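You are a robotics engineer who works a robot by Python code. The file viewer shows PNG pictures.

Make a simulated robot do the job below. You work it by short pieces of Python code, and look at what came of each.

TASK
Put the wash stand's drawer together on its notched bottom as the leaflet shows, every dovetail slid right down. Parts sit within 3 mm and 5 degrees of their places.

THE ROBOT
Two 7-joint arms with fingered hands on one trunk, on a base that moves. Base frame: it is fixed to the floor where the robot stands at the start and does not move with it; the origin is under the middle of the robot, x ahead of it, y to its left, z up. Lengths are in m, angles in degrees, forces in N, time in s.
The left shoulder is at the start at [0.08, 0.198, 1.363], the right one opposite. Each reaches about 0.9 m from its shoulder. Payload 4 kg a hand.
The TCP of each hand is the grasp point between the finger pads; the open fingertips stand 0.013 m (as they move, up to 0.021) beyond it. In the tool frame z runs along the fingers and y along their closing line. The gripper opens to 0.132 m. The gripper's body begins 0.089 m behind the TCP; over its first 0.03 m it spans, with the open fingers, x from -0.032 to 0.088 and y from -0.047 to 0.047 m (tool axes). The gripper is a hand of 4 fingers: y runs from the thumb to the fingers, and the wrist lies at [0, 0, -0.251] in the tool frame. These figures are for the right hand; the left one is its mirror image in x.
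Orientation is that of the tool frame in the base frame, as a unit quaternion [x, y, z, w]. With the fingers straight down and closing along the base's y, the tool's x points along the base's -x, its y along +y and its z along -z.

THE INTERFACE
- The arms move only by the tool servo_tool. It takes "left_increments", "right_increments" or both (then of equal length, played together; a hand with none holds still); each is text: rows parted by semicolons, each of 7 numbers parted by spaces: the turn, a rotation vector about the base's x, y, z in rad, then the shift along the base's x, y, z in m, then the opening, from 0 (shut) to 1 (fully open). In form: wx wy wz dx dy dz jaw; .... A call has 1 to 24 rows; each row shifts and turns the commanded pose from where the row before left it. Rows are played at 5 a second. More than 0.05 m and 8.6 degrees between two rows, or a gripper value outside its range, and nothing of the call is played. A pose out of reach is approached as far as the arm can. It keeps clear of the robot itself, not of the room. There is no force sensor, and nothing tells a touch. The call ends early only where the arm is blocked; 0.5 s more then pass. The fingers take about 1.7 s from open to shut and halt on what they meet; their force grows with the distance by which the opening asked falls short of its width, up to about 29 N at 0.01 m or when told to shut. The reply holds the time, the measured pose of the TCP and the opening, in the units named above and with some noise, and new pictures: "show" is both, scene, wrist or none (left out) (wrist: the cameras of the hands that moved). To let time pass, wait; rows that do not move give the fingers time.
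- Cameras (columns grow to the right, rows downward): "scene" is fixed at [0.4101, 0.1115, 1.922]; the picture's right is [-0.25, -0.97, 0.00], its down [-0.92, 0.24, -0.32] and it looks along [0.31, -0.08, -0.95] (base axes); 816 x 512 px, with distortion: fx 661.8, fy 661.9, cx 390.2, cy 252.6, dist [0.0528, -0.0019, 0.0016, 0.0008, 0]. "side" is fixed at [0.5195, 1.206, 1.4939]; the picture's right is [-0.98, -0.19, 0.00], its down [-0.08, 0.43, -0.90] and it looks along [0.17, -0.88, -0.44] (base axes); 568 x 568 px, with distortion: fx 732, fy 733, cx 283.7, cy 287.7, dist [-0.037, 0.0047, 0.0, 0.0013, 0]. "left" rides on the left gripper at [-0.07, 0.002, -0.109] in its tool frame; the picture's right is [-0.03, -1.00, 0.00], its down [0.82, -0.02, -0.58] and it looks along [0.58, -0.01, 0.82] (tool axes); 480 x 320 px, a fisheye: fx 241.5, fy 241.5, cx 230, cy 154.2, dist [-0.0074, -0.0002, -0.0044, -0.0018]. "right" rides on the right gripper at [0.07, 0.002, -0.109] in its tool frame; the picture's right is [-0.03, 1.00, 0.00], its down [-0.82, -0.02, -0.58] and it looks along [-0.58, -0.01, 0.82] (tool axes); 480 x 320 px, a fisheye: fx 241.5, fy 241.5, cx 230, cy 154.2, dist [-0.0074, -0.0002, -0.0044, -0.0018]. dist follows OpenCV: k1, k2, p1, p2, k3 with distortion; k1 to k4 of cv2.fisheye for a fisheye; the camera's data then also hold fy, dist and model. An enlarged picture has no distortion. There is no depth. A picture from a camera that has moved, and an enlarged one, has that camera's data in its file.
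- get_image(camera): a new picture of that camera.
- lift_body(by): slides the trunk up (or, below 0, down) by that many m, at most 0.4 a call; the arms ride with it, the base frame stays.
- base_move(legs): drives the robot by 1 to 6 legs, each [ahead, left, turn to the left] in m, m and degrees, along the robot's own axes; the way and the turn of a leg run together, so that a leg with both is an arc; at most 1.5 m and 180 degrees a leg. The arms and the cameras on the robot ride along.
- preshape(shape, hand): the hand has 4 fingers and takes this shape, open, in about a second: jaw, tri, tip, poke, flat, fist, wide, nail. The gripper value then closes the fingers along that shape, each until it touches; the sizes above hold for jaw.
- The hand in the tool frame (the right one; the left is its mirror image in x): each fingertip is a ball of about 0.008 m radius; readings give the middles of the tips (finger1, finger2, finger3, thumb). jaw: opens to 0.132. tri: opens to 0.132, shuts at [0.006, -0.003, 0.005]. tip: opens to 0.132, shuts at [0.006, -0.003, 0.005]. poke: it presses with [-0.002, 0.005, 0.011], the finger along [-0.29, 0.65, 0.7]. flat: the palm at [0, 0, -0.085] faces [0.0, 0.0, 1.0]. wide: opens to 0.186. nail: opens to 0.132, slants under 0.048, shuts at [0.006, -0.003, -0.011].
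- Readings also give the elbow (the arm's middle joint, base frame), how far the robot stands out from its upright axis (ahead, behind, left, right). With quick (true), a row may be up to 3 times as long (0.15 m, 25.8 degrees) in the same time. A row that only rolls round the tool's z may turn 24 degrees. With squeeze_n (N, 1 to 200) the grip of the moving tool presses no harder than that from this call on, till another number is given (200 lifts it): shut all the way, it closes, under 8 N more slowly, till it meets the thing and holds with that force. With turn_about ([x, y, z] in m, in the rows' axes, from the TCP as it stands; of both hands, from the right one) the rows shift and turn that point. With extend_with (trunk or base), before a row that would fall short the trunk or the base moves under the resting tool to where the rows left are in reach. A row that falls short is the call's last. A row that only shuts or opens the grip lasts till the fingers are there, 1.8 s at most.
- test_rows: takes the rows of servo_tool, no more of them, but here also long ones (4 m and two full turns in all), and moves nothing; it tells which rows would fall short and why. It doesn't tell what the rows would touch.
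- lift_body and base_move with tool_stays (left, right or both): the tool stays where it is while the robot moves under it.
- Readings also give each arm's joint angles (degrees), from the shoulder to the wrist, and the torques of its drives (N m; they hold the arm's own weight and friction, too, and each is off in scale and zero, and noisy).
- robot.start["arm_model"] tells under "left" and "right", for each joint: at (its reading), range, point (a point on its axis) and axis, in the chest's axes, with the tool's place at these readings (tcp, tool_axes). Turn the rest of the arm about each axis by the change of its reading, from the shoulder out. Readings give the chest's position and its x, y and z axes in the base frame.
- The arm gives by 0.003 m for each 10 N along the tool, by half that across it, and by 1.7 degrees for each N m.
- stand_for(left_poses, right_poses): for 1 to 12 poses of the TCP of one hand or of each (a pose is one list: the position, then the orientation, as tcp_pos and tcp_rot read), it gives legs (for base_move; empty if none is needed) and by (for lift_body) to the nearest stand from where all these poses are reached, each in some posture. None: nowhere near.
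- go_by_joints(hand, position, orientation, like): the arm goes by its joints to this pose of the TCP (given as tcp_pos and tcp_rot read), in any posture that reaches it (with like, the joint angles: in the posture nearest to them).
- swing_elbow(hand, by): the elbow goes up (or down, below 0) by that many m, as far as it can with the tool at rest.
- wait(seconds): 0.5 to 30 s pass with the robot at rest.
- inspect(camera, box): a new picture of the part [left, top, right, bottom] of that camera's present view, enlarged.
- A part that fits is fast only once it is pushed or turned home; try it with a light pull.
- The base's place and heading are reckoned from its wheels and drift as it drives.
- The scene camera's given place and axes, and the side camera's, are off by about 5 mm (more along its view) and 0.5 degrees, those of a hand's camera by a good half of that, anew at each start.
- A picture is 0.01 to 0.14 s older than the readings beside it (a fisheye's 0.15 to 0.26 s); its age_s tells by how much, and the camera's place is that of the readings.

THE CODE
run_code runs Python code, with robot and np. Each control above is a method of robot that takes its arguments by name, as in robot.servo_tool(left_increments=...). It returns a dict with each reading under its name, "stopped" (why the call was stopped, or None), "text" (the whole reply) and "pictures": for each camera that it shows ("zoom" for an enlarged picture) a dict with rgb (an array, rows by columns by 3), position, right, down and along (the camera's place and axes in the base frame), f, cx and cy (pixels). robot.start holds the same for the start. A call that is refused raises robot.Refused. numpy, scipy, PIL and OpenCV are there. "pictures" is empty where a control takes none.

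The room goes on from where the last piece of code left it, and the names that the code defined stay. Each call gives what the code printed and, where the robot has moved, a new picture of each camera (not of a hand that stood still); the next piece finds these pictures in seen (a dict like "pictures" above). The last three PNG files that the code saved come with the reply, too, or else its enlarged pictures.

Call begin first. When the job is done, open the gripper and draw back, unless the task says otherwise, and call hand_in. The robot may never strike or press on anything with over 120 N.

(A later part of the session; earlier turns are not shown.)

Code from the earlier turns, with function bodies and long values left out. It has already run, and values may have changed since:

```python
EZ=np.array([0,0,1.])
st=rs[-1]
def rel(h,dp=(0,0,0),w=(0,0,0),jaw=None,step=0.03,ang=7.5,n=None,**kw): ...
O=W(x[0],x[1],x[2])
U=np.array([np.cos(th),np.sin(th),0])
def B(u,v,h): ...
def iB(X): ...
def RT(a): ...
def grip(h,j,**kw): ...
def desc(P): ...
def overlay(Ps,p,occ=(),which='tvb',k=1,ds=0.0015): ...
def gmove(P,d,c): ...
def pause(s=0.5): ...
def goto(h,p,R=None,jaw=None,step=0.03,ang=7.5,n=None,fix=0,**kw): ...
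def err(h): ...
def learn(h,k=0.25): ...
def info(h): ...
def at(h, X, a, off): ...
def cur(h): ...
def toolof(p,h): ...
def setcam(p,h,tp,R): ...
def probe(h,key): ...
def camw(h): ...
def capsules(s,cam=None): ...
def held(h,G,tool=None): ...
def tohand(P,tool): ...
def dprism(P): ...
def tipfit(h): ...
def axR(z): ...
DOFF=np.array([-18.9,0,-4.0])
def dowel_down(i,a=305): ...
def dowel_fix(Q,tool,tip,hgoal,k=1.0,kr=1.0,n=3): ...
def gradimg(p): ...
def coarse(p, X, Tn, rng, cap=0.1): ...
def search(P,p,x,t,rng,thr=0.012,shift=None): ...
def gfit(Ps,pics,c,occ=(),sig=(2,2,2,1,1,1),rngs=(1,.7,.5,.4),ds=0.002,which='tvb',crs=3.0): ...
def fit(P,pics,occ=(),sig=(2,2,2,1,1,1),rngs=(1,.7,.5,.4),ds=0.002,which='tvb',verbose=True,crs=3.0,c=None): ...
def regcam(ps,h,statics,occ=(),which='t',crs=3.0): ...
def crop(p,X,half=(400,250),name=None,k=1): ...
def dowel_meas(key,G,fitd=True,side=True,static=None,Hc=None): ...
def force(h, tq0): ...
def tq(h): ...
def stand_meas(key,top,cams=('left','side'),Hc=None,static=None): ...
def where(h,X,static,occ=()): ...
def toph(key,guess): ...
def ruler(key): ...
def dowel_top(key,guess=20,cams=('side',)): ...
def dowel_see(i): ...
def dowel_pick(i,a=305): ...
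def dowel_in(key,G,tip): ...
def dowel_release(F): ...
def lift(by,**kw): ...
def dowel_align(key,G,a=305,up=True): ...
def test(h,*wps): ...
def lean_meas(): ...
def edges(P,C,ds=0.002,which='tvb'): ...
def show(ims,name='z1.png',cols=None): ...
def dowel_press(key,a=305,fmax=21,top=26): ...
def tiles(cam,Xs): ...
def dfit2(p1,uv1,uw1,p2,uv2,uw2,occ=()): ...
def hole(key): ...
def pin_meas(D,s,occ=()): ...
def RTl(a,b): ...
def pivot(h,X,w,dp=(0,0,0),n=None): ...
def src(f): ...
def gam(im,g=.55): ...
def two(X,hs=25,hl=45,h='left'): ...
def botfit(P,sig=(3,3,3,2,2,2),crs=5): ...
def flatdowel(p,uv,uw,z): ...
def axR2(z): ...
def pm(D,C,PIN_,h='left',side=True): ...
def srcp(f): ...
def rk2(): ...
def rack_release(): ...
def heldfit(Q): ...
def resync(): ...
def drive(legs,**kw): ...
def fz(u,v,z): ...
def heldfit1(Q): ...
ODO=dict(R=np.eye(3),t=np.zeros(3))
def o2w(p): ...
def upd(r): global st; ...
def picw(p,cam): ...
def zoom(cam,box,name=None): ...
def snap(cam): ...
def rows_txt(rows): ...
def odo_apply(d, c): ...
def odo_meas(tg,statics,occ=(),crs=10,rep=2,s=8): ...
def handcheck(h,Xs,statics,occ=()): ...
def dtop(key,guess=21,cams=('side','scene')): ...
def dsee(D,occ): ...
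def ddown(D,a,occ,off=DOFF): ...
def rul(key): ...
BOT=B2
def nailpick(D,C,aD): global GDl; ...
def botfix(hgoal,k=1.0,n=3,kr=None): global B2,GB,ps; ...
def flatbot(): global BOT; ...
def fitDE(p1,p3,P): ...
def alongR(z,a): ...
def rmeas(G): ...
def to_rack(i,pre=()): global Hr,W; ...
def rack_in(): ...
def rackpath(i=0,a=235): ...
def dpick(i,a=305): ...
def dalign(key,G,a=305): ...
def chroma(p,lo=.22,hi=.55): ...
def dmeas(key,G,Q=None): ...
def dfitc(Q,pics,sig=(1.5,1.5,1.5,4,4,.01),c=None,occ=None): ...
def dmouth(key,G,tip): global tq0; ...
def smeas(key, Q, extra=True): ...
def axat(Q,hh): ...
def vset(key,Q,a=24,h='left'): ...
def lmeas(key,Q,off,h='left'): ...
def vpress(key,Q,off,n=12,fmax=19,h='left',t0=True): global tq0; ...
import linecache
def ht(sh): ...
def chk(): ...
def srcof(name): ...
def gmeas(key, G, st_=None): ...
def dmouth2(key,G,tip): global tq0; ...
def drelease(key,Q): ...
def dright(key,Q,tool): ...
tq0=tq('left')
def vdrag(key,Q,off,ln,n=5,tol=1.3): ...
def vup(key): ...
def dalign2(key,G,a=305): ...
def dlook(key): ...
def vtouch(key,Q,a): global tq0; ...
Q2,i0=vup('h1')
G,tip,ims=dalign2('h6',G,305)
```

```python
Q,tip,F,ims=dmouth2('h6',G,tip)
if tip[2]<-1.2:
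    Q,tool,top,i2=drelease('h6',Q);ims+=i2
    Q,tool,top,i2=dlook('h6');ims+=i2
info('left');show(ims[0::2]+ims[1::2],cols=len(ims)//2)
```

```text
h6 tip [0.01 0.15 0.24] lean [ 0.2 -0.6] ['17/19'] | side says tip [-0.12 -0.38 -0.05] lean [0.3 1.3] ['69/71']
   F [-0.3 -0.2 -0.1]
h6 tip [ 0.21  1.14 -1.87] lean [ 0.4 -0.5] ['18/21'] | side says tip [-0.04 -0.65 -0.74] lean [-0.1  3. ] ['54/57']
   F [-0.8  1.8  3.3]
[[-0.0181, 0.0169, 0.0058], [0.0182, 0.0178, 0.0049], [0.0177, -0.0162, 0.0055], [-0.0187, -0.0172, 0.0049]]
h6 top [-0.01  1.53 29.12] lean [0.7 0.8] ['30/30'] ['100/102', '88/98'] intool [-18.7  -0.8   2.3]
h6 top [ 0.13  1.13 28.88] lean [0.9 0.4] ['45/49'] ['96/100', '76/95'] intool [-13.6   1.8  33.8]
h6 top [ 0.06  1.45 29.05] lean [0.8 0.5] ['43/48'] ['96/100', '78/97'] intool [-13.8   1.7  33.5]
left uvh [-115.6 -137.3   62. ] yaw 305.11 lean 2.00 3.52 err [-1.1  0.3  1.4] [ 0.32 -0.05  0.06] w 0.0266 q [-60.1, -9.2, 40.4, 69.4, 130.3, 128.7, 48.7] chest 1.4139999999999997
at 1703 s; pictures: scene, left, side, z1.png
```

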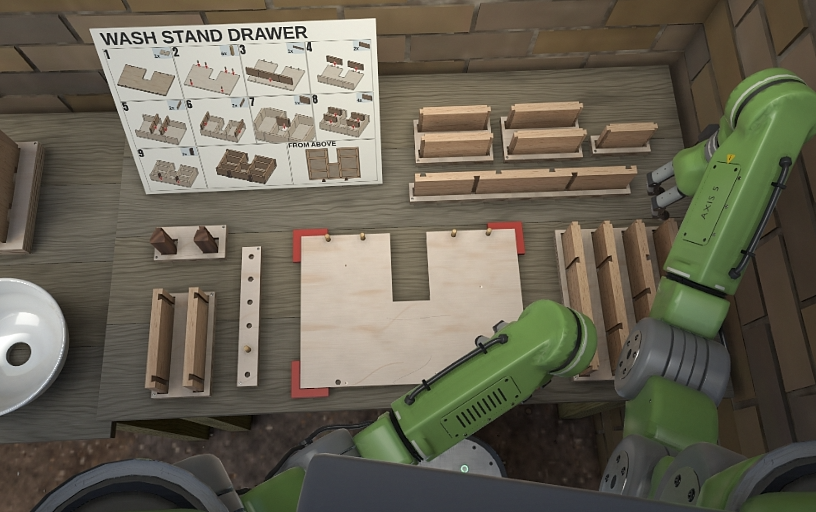

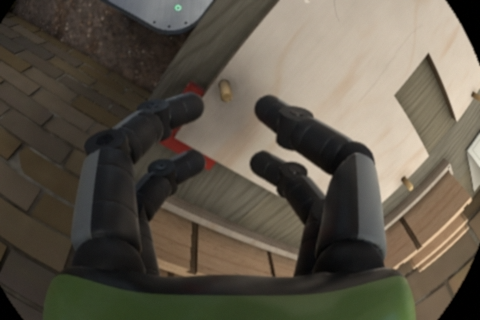

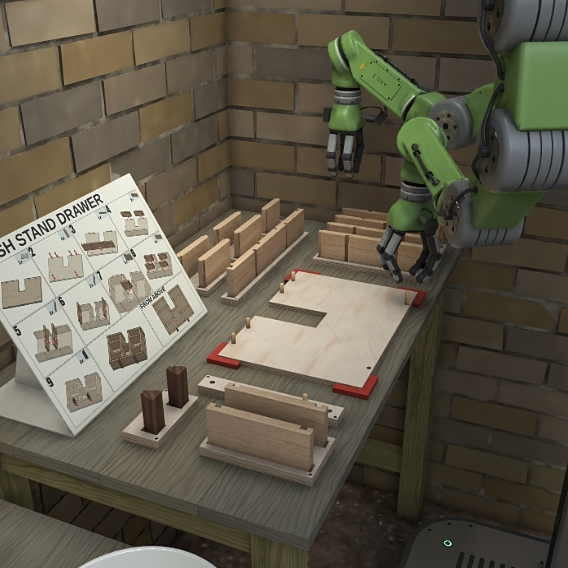

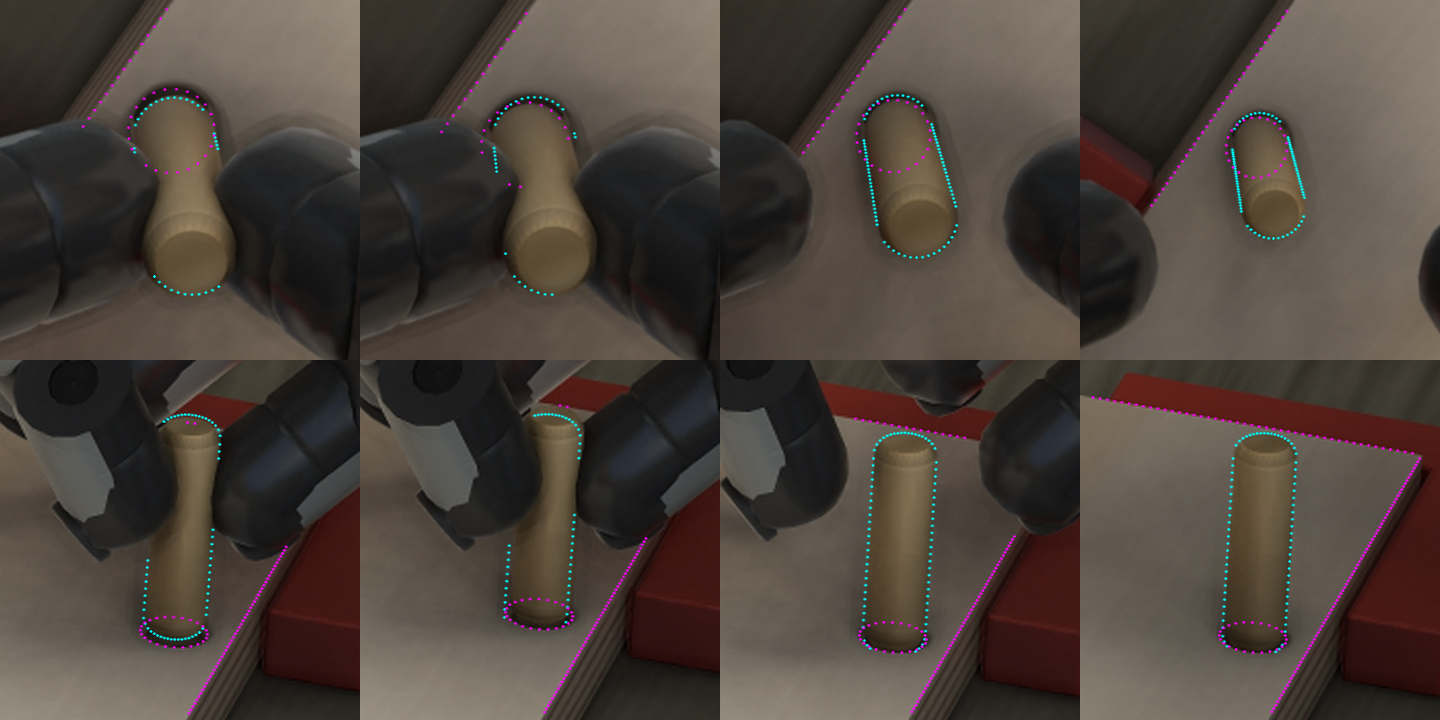

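```python
Q['t']=hole('h6')+Q['R'][:,2]*.0284
Q1,off,ln,ims=vtouch('h6',Q,358);show(ims[0::2]+ims[1::2],cols=len(ims)//2)
```

```text
off [17.6   0.91 12.6 ]
left uvh [-140.9 -123.    43.9] yaw 358.07 lean -0.25 0.21 err [-1.7  0.7 -1.1] [0.21 0.25 0.06] w 0.0001 q [-60.1, -11.3, 31.2, 81.5, 134.9, 126.9, 103.6] chest 1.4139999999999997
h6 top [ 0.12  0.9  29.48] lean [0.9 0.4] ['6/9'] ['65/71', '86/89'] intool [17.5  2.6 14.9]
   top-V [0.25 2.32 3.35]
h6 top [ 0.44 -0.44 28.93] lean [ 1.  -0.1] ['8/10'] ['60/74', '83/87'] intool [16.7  0.7 14.6]
   top-V [-0.97 -0.87  2.57]
h6 top [ 0.41 -0.41 27.37] lean [0.9 0.6] [] ['56/64', '73/74'] intool [20.3  0.9 14.4]
   top-V [ 2.64 -0.72  0.77]
h6 top [ 0.27  0.41 28.07] lean [1.  0.6] [] ['67/68', '74/75'] intool [16.9  0.9 15.1]
   top-V [-0.6   0.17  2.15]
h6 top [ 0.24  0.43 28.06] lean [1.  0.5] [] ['69/70', '75/76'] intool [16.9  1.1 15.5]
   top-V [-0.53  0.38  2.54]
[-0.  -0.1 -0.4]
[-0.2  0.8  1.8]
lean [1.0102 0.1809] 28.0 ['63/65', '70/73']
at 1717 s; pictures: scene, left, side, z1.png
```

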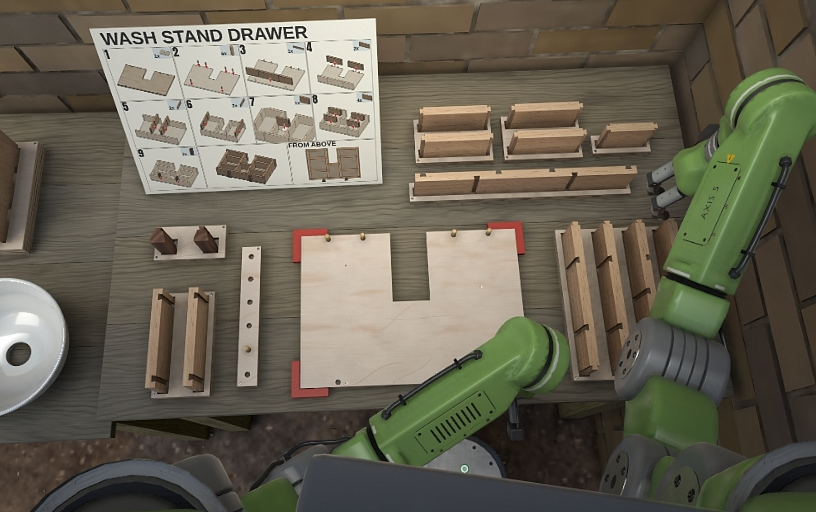

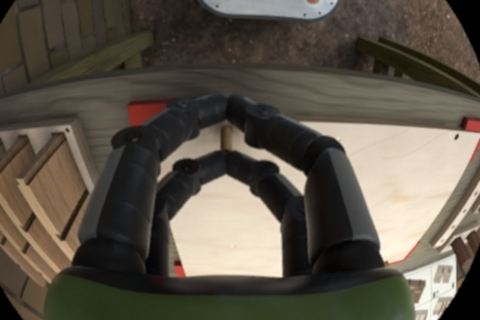

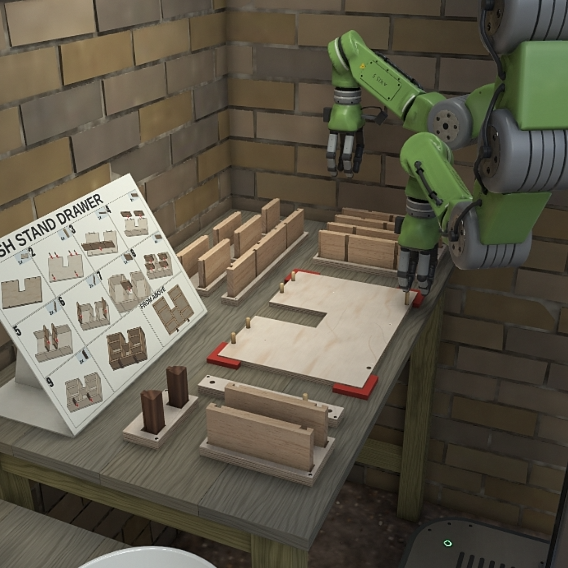

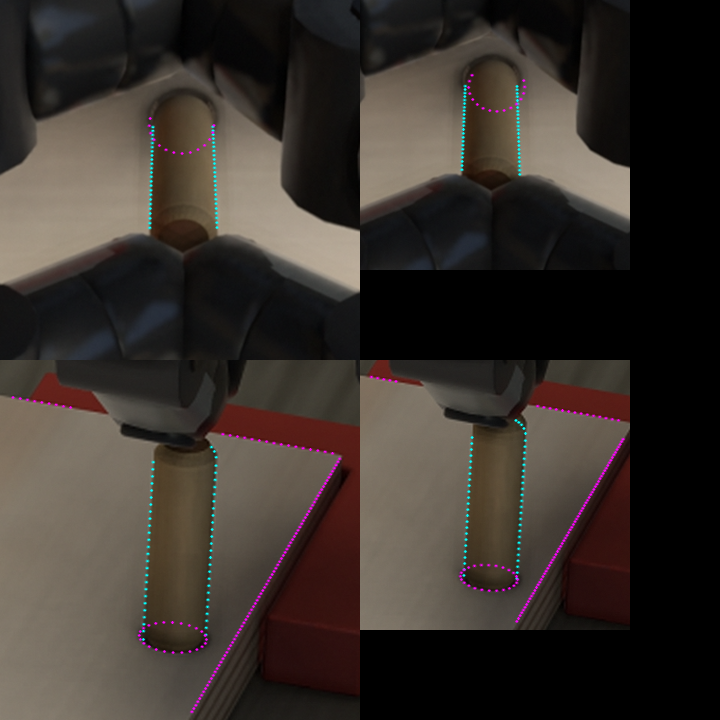

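```python
rel('left',EZ*.003,n=2);rel('left',-U*.0011,n=2);pause();tq0=tq('left')
for k in range(4):
    rel('left',-EZ*.0013,n=2);pause();F=force('left',tq0);print(np.round(F,1))
    if F[2]>1.3: break
Q1,ln,hV,i2=lmeas('h6',Q1,off);print(ln)
Q1,ln,hV,F,ims=vpress('h6',Q1,off,n=5,t0=False);ims=i2+ims;show(ims[0::2]+ims[1::2],cols=len(ims)//2)
```

```text
[ 0.1 -0.4 -0.3]
[0.2 0.5 2.7]
[-0.9735  0.0375]
F [-0.3  1.1  5. ] lean [-1.1 -0.8] V h 27.9 cmd 39.1 ['58/61', '69/69'] [0. 0.]
F [-0.3  1.3  7.1] lean [-0.4 -2.3] V h 27.4 cmd 37.6 ['51/58', '67/67'] [0.3 0.2]
F [-0.4  1.7 10. ] lean [-0.2 -1.4] V h 26.8 cmd 36.1 ['52/56', '63/63'] [0.  0.6]
F [-0.3  1.  11.3] lean [ 0.1 -0.3] V h 26.0 cmd 34.6 ['45/50', '62/63'] [0.  0.4]
F [-1.1  2.6 15.1] lean [ 1.  -0.3] V h 24.9 cmd 33.1 ['47/51', '61/62'] [0. 0.]
at 1727 s; pictures: scene, left, side, z1.png
```

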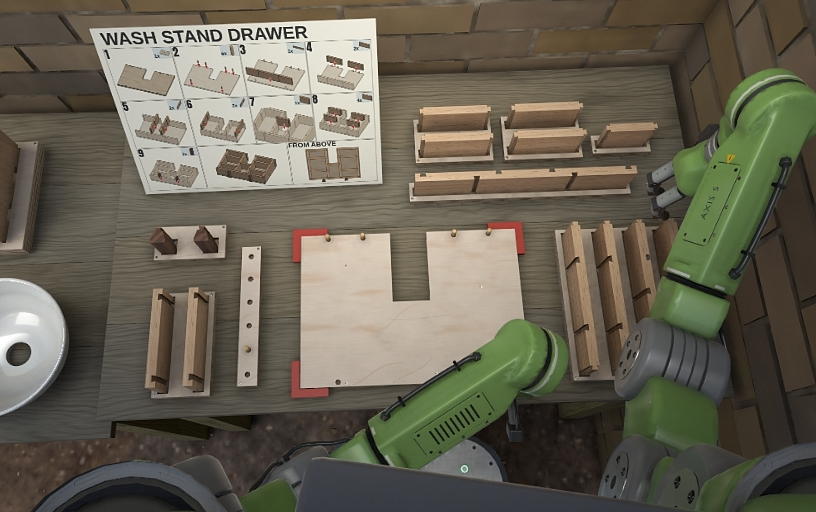

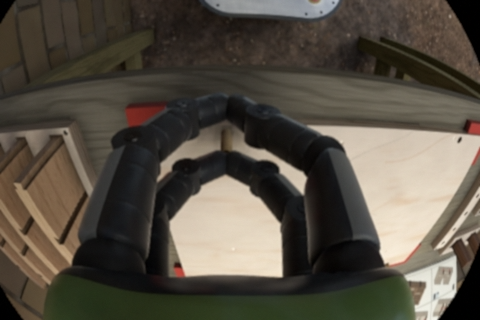

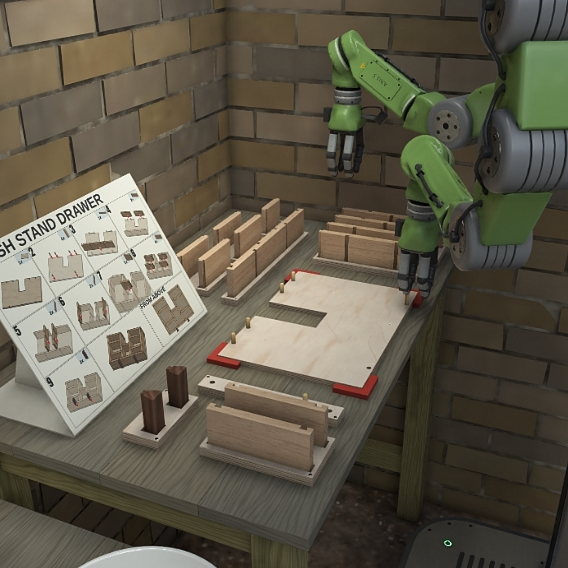

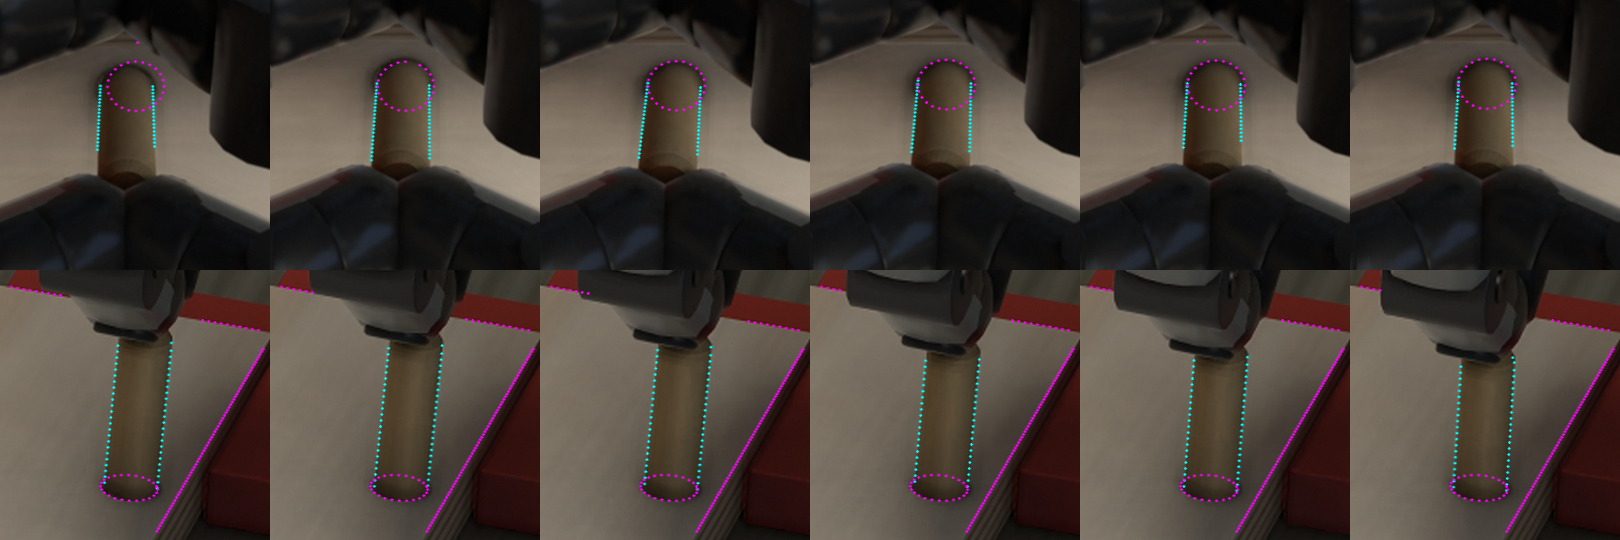

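```python
Q1,ln,hV,F,ims=vpress('h6',Q1,off,n=7,t0=False,fmax=20);show(ims[0::2]+ims[1::2],cols=len(ims)//2)
```

```text
F [-1.   2.  11.8] lean [1.3 0.3] V h 22.1 cmd 31.6 ['39/43', '53/53'] [0. 0.]
F [-1.   1.9 12.3] lean [1.1 0.9] V h 20.0 cmd 30.1 ['42/44', '47/48'] [-0.3  0. ]
F [-1.4  2.1 14.1] lean [1.3 0.9] V h 19.6 cmd 28.6 ['44/44', '45/46'] [-0.2  0. ]
at 1730 s; pictures: scene, left, side, z1.png
```

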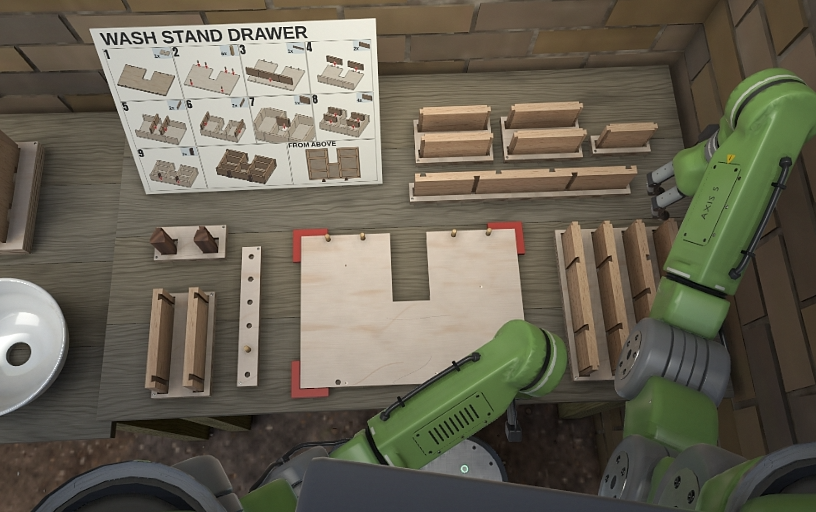

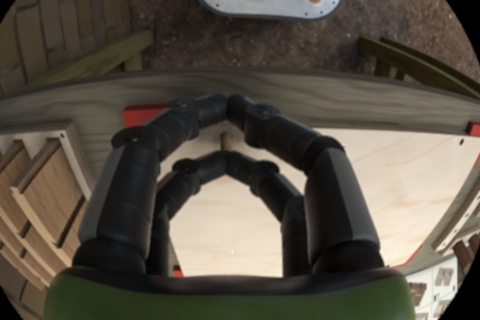

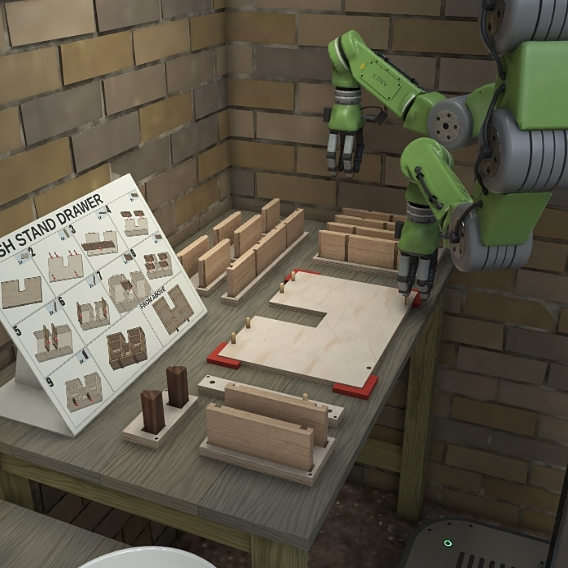

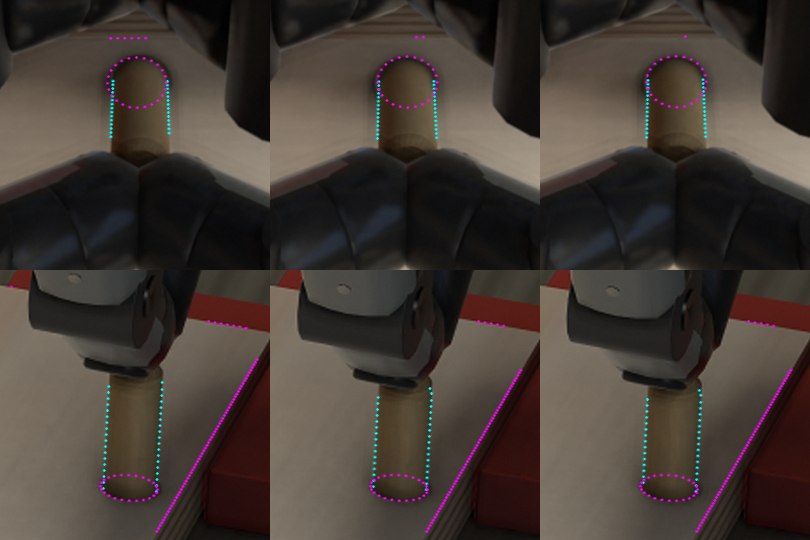

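```python
def vseat(n=4,f=16):
    for k in range(n):
        rel('left',-EZ*.0012,n=2);pause();F=force('left',tq0);print(np.round(F,1))
        if F[2]>f: break
vseat();Q2,i0=vup('h6')
if (Q2['t']-hole('h6'))[2]<.0203:
    rel('left',EZ*.02,step=.02);grip('left',.2)
    goto('left',B(-.06,.05,.075),RT(315));goto('left',B(-.04,.2,.075),RT(305));pause()
    G=dpick(4,305);G,tip,ims=dalign2('h5',G,305);show(i0+ims)
else: show(i0)
```

```text
[-0.9  2.9 17.2]
h6 top [-0.18  0.04 19.57] zlean [-0.1  0.2] ['65/69']
left uvh [-56.1 253.2  20. ] yaw 304.80 lean 0.15 0.06 err [-1.3 -0.4  0.7] [ 0.05 -0.13 -0.17] w 0.0255 q [13.0, -35.0, 43.2, 85.9, 141.8, 115.1, -15.9] chest 1.416
dowel top in tool [-19.67  -0.02  -5.4 ] ['45/67']
dowel top in tool [-19.26   0.33  -5.49] ['53/67']
dowel top in tool [-17.51  -0.19  -4.54] ['50/67']
dowel top in tool [-19.15  -0.31  -4.56] ['50/67']
tips [-0.0184, 0.0104, 0.0052] [-0.0184, -0.0081, 0.0059]
  ! stopped in row 2 (left hand): the arm was blocked (arm near the robot's body); the commanded pose is now the measured one
STOPPED: stopped in row 2 (left hand): the arm was blocked (arm near the robot's body); the commanded pose is now the measured one
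Traceback (most recent call last):
  File "code213", line 9, in <module>
    G=dpick(4,305);G,tip,ims=dalign2('h5',G,305);show(i0+ims)
                             ~~~~~~~^^^^^^^^^^^^
  File "code202", line 4, in dalign2
    Hc=hole(key);goto('left',*at('left',Hc+[0,0,.07],a,G['t']*1000));pause();learn('left',.4)
                 ~~~~^^^^^^^^^^^^^^^^^^^^^^^^^^^^^^^^^^^^^^^^^^^^^^^
  File "code31", line 18, in goto
    if r.get('bad') and not kw.get('ok'): raise Exception('fell short')
                                          ^^^^^^^^^^^^^^^^^^^^^^^^^^^^^
Exception: fell short
at 1751 s; pictures: scene, left, side, 3572_zoom.png, 3575_zoom.png, 3578_zoom.png
```

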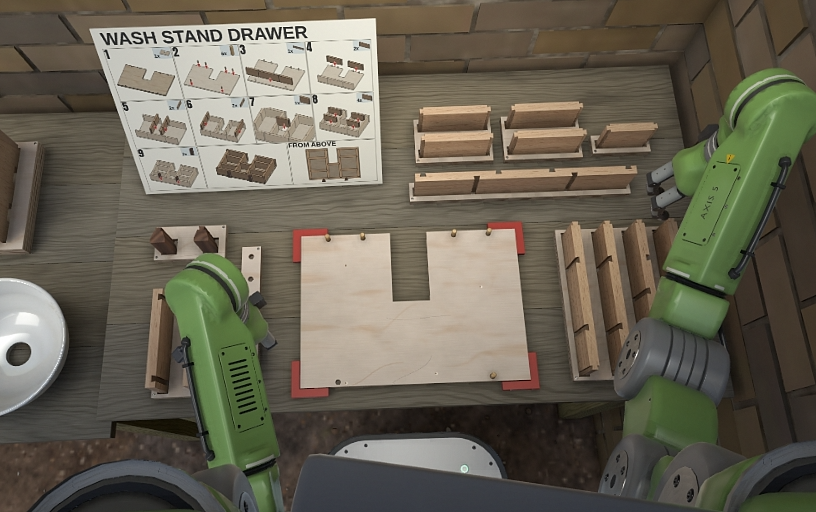

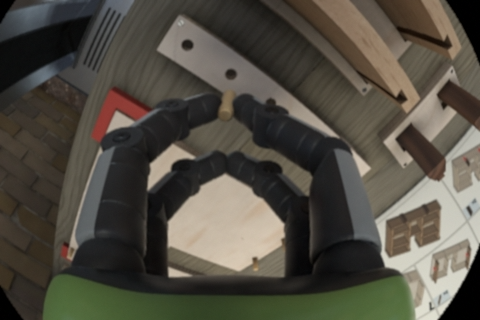

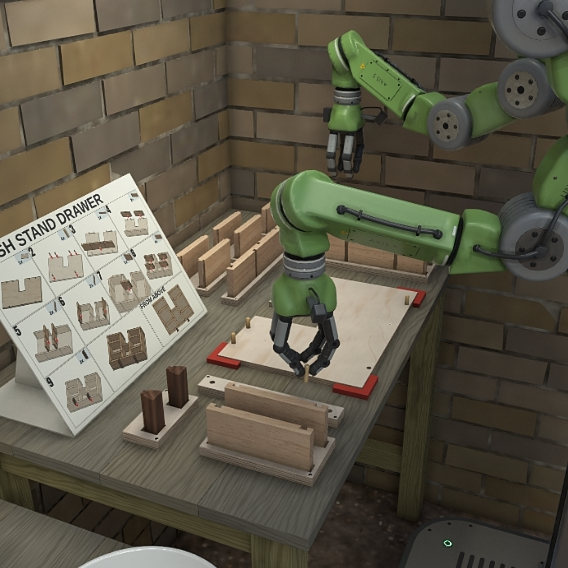

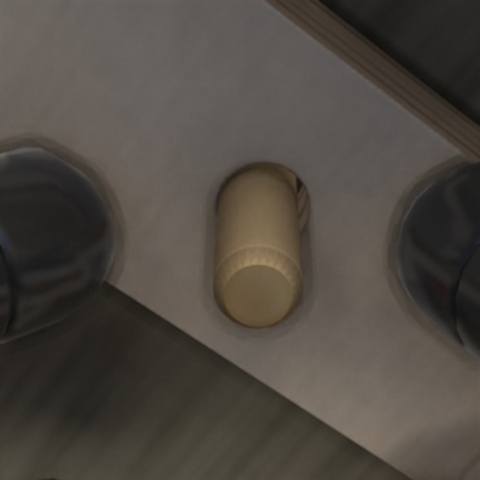

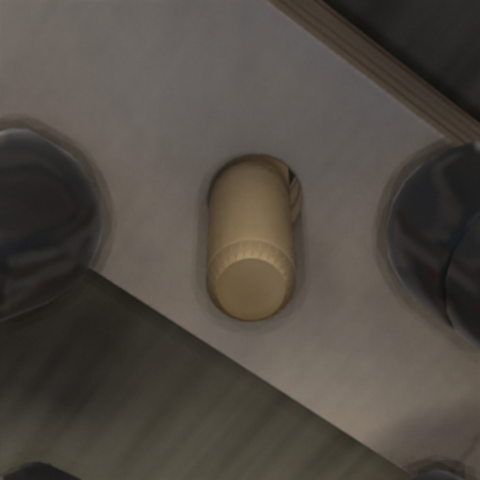

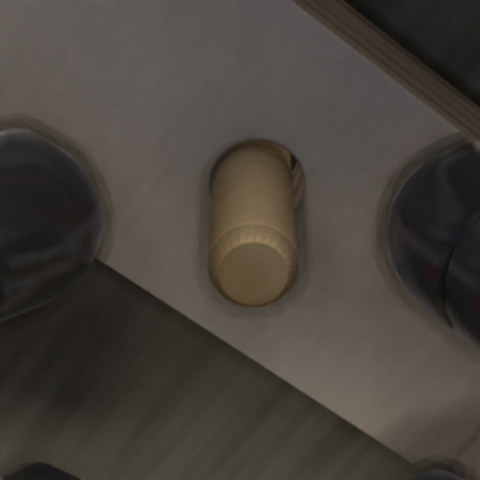

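```python
info('left');print(st['left_fingertips'],st['left_elbow'],iB(np.array(st['left_elbow'])))
for n in ['odo_meas','odo_apply','handcheck','drive','botfit']: print(srcof(n))
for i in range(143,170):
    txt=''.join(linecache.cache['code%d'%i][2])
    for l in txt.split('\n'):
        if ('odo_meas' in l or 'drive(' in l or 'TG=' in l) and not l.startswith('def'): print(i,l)
print(st['robot x, y, heading'],iB(np.array(st['chest position'])),ODO)
```

```text
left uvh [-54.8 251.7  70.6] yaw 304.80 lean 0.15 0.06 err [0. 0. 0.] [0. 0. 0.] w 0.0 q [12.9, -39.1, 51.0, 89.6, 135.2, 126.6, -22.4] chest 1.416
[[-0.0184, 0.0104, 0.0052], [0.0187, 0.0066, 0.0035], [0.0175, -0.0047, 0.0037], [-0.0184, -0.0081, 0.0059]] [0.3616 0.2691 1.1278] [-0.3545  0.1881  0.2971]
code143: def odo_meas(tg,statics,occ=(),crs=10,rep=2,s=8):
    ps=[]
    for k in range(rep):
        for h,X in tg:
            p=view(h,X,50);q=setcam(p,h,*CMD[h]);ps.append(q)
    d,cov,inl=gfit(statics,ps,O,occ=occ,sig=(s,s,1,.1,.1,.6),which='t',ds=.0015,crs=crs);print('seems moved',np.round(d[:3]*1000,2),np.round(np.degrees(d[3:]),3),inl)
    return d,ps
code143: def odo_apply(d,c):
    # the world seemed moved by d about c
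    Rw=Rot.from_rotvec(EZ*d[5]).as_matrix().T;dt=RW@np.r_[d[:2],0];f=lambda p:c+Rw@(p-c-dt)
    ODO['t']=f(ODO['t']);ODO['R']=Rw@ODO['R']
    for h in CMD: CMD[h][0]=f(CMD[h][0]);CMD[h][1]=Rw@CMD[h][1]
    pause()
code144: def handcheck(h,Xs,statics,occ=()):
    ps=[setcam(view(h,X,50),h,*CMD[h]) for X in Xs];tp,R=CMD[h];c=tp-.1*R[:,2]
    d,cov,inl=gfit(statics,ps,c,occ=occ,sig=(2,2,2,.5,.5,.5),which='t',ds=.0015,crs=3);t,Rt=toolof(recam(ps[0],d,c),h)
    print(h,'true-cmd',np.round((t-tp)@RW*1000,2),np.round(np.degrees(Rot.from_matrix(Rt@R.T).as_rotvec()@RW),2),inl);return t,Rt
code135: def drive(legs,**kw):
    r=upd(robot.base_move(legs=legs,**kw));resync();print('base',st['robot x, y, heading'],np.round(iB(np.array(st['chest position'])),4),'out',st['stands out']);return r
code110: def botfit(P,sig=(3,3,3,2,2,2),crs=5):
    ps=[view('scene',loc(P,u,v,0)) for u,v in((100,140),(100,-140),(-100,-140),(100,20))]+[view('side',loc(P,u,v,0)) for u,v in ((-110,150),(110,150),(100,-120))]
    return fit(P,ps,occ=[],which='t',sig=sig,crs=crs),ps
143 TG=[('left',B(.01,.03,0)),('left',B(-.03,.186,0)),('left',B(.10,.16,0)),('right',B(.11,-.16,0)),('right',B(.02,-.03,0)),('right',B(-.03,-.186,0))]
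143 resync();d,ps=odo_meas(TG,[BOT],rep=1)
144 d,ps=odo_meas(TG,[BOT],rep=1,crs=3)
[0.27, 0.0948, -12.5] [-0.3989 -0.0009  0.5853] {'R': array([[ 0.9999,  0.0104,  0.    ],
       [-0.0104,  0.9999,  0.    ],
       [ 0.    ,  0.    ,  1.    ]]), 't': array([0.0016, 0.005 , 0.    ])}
at 1751 s; pictures: none, as the robot has not moved
```

```python
drive([[-.10,0,0]],tool_stays='left');info('left');info('right');print(st['left_fingertips'])
TG=[('left',B(-.10,.17,0)),('left',B(.10,.10,0)),('left',B(.02,.03,0)),('right',B(.11,-.16,0)),('right',B(.02,-.03,0)),('right',B(-.10,-.17,0))]
d,ps=odo_meas(TG,[BOT],rep=1,crs=6)
show([overlay([gmove(BOT,d,O)],p,which='t') for p in ps],cols=3)
```

```text
base [0.1755, 0.1131, -12.6] [-0.4988  0.0002  0.585 ] out [0.554, 0.275, 0.34, 0.448]
left uvh [-53.2 253.   71.5] yaw 304.80 lean 0.15 0.06 err [ 0. -0.  0.] [-0. -0.  0.] w 0.0 q [9.5, -18.0, 47.5, 72.4, 134.9, 127.0, -19.2] chest 1.4156999999999997
right uvh [   0.8 -390.6  173. ] yaw 180.14 lean -0.25 0.20 err [-0. -0.  0.] [0. 0. 0.] w 0.0265 q [24.0, 8.1, 38.9, 67.7, 115.4, 153.5, 0.7] chest 1.4156999999999997
[[-0.0184, 0.0104, 0.0052], [0.0187, 0.0066, 0.0035], [0.0175, -0.0047, 0.0037], [-0.0184, -0.0081, 0.0059]]
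seems moved [ 0.46 -1.12  0.87] [-0.046  0.013 -0.192] ['1/17', '74/269', '78/341', '41/130', '387/532', '244/377']
at 1756 s; pictures: scene, right, side, z1.png
```

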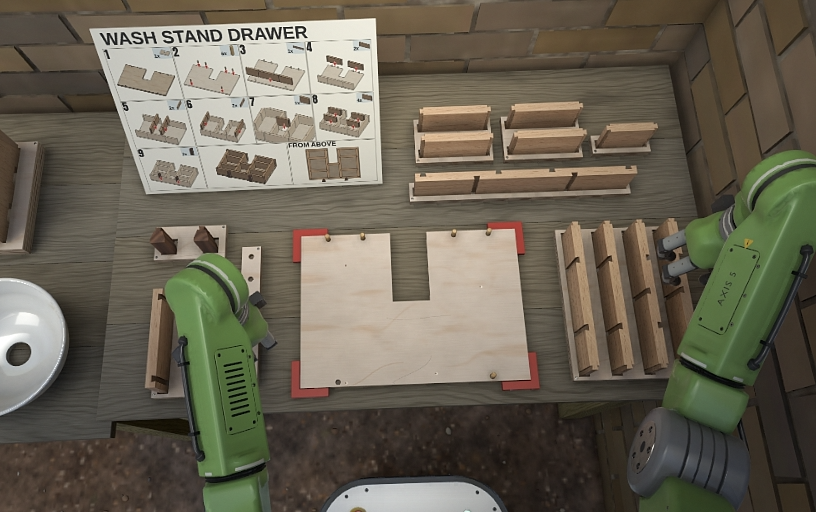

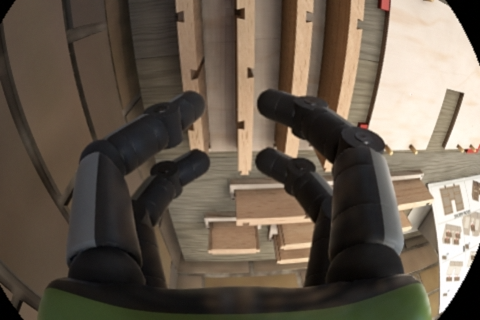

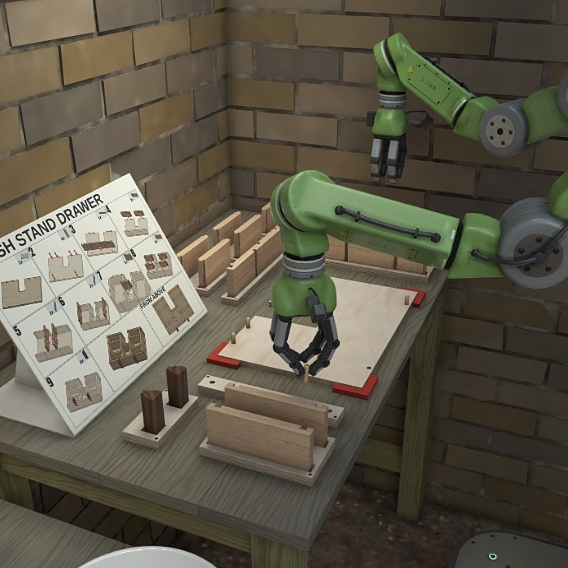

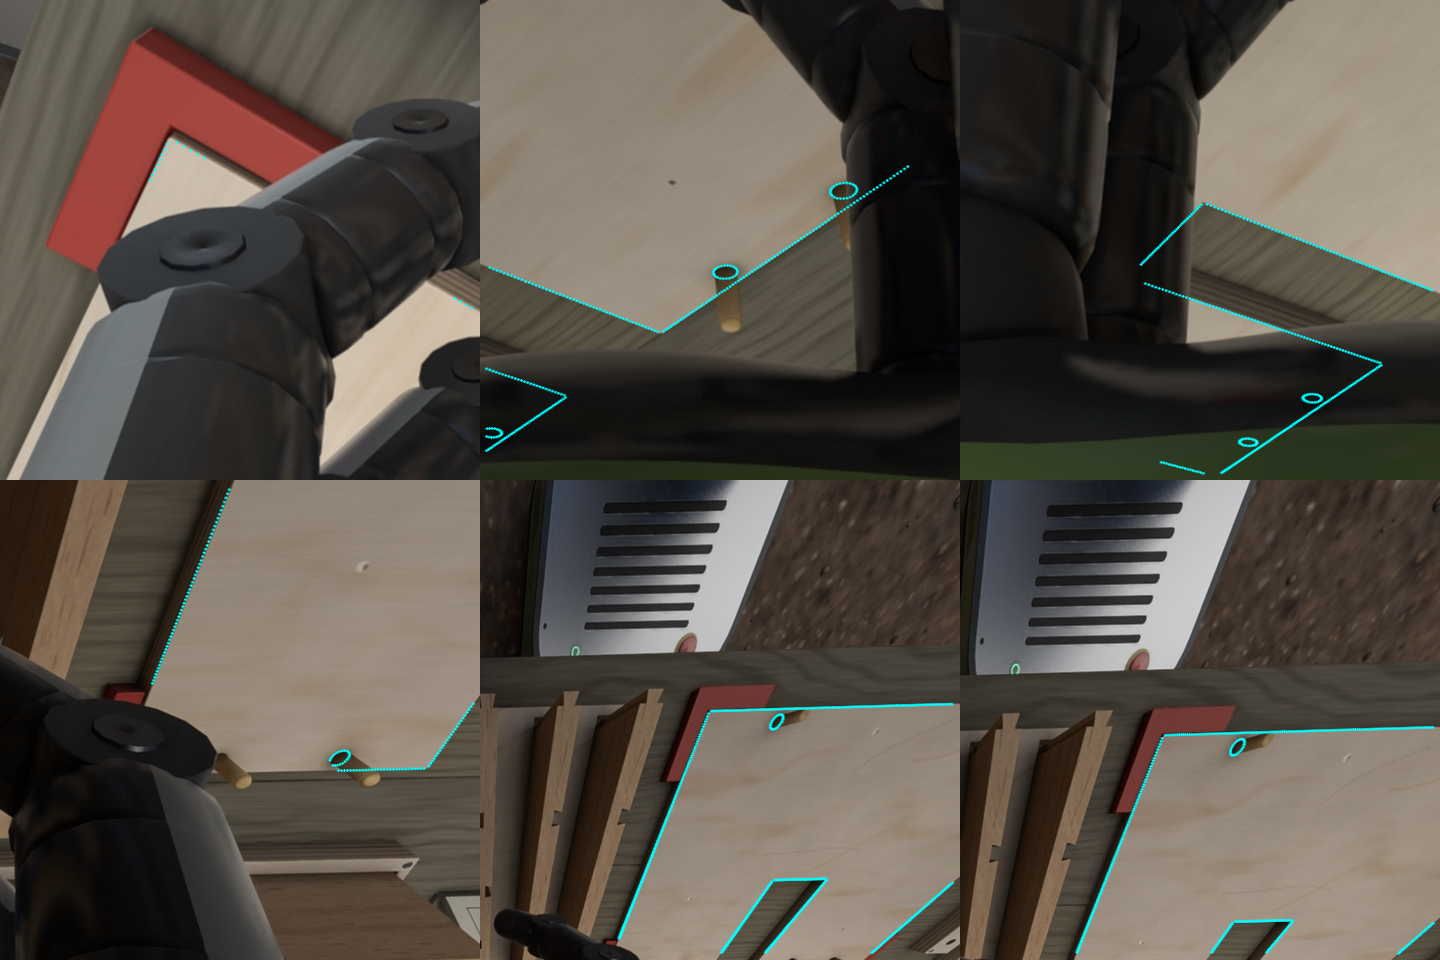

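```python
odo_apply(d,O)
G,tip,ims=dalign2('h5',G,305);show(ims)
```

```text
left uvh [-109.4  109.4   38.5] yaw 304.99 lean 0.04 0.11 err [ 1.  -0.1  0. ] [ 0.11 -0.04 -0.01] w 0.0 q [-15.2, -24.3, 40.7, 82.4, 137.8, 122.2, 8.4] chest 1.4152
h5 tip [ 1.65 -0.11 13.71] top [-0.56 -0.33 43.63] lean [-4.2 -0.4] ['36/38'] ['24/35', '51/59'] intool [-20.1   2.1  -6.2]
h5 tip [ 1.64 -0.04 13.73] top [-0.58 -0.34 43.64] lean [-4.2 -0.6] ['35/39'] ['23/35', '47/59'] intool [-20.1   2.1  -6.2]
h5 tip [ 0.68 -0.26  9.81] top [ 0.78  0.12 39.81] lean [0.2 0.7] ['31/31'] ['17/28', '51/60'] intool [-19.4   2.1  -4.9]
h5 tip [-0.31  0.5   2.36] lean [0.2 0.7] ['17/17'] | side says tip [-0.11 -0.28  2.54] lean [-0.8  2.4] ['59/61']
h5 tip [-0.45 -0.53  3.21] lean [0.1 0.8] ['26/26'] | side says tip [-0.22 -0.78  2.93] lean [-0.7  1.8] ['57/61']
h5 tip [ 0.32 -0.58  3.59] lean [0.2 0.8] ['27/28'] | side says tip [ 0.52 -0.66  3.06] lean [-0.5  1.6] ['58/58']
h5 tip [ 0.31 -0.11  3.07] lean [0.2 0.8] ['27/27'] | side says tip [ 0.6  -0.44  2.66] lean [-0.7  2.3] ['57/58']
at 1767 s; pictures: scene, left, side, z1.png
```

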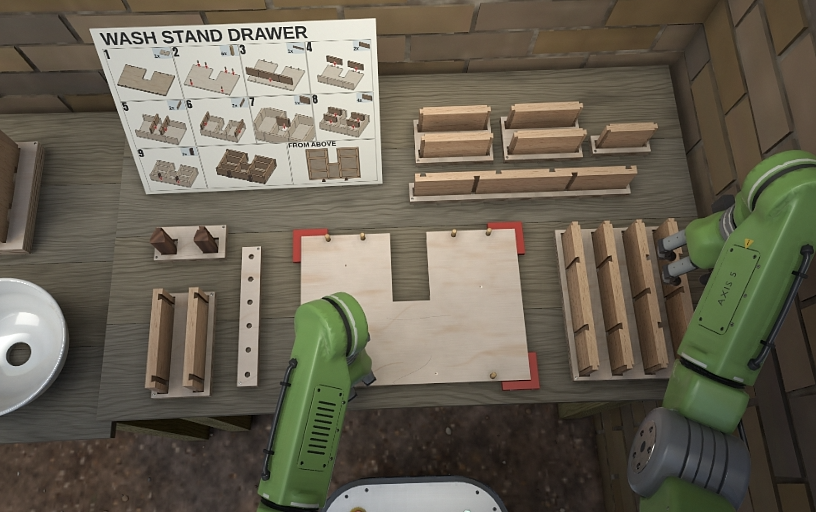

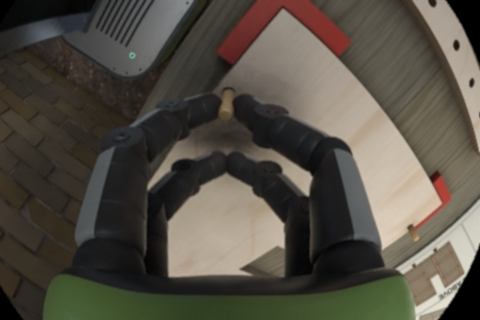

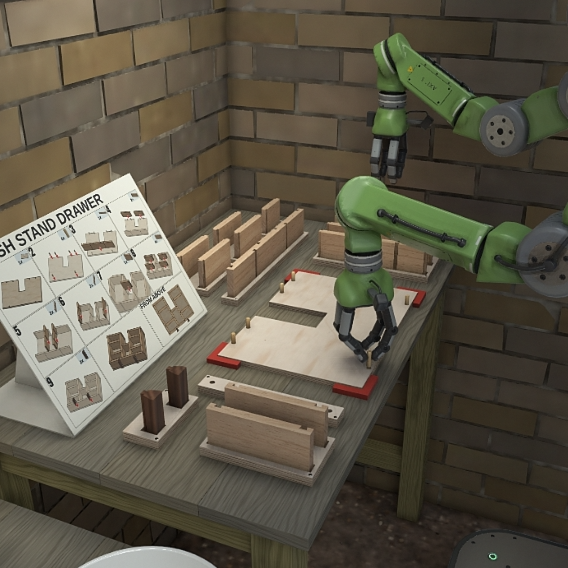

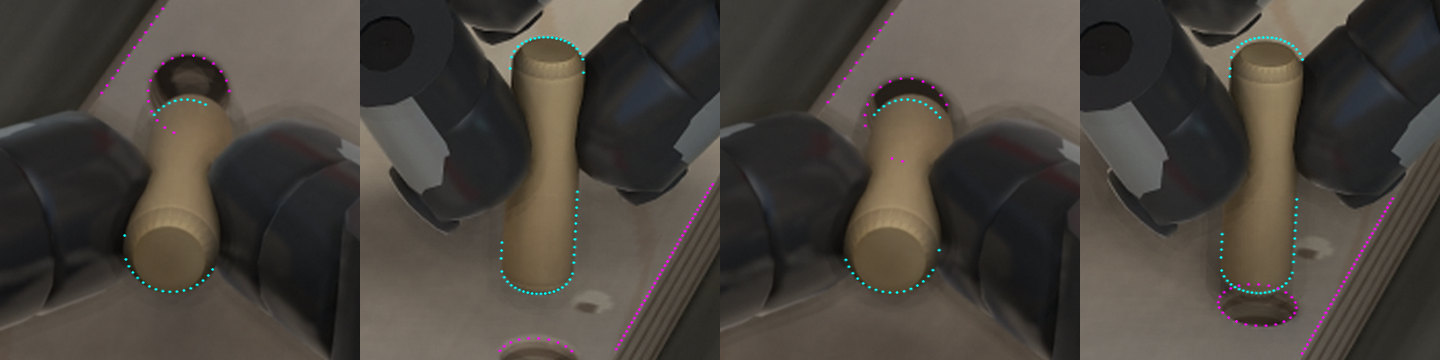

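```python
Q,tip,F,ims=dmouth2('h5',G,tip+[0,.3,0])
if tip[2]<-1.2:
    Q,tool,top,i2=drelease('h5',Q);ims+=i2
    Q,tool,top,i2=dlook('h5');ims+=i2
info('left');show(ims[0::2]+ims[1::2],cols=len(ims)//2)
```

```text
h5 tip [ 0.25  0.25 -1.08] lean [0.2 0.7] ['19/19'] | side says tip [-0.36  0.68 -0.86] lean [ 1.9 -1.9] ['51/55']
   F [-0.1 -0.4  0.2]
h5 tip [-0.5  -0.41 -1.85] lean [0.1 0.6] ['17/17'] | side says tip [-0.05 -0.35 -2.31] lean [-1.1  1.1] ['38/40']
   F [0.2 0.1 2.3]
[[-0.0181, 0.0182, 0.0068], [0.0183, 0.0165, 0.0048], [0.0179, -0.0169, 0.0053], [-0.0183, -0.017, 0.005]]
h5 top [-0.88 -0.07 27.52] lean [-1.5 -0.3] ['33/35'] ['75/89', '84/91'] intool [-19.6   2.6   1.5]
h5 top [-1.15  1.19 28.25] lean [-1.8  0.8] ['47/48'] ['60/98', '50/91'] intool [-14.9  -0.6  31.8]
h5 top [-1.09  0.93 28.08] lean [-1.8  0.8] ['47/47'] ['61/99', '51/90'] intool [-14.8  -0.6  32. ]
left uvh [-113.3  112.9   59.9] yaw 305.04 lean -3.61 -0.43 err [ 0.2 -0.3 -0.7] [0.07 0.02 0.09] w 0.0259 q [-13.6, -24.6, 45.7, 80.3, 133.0, 132.0, 0.9] chest 1.4152999999999998
at 1777 s; pictures: scene, left, side, z1.png
```

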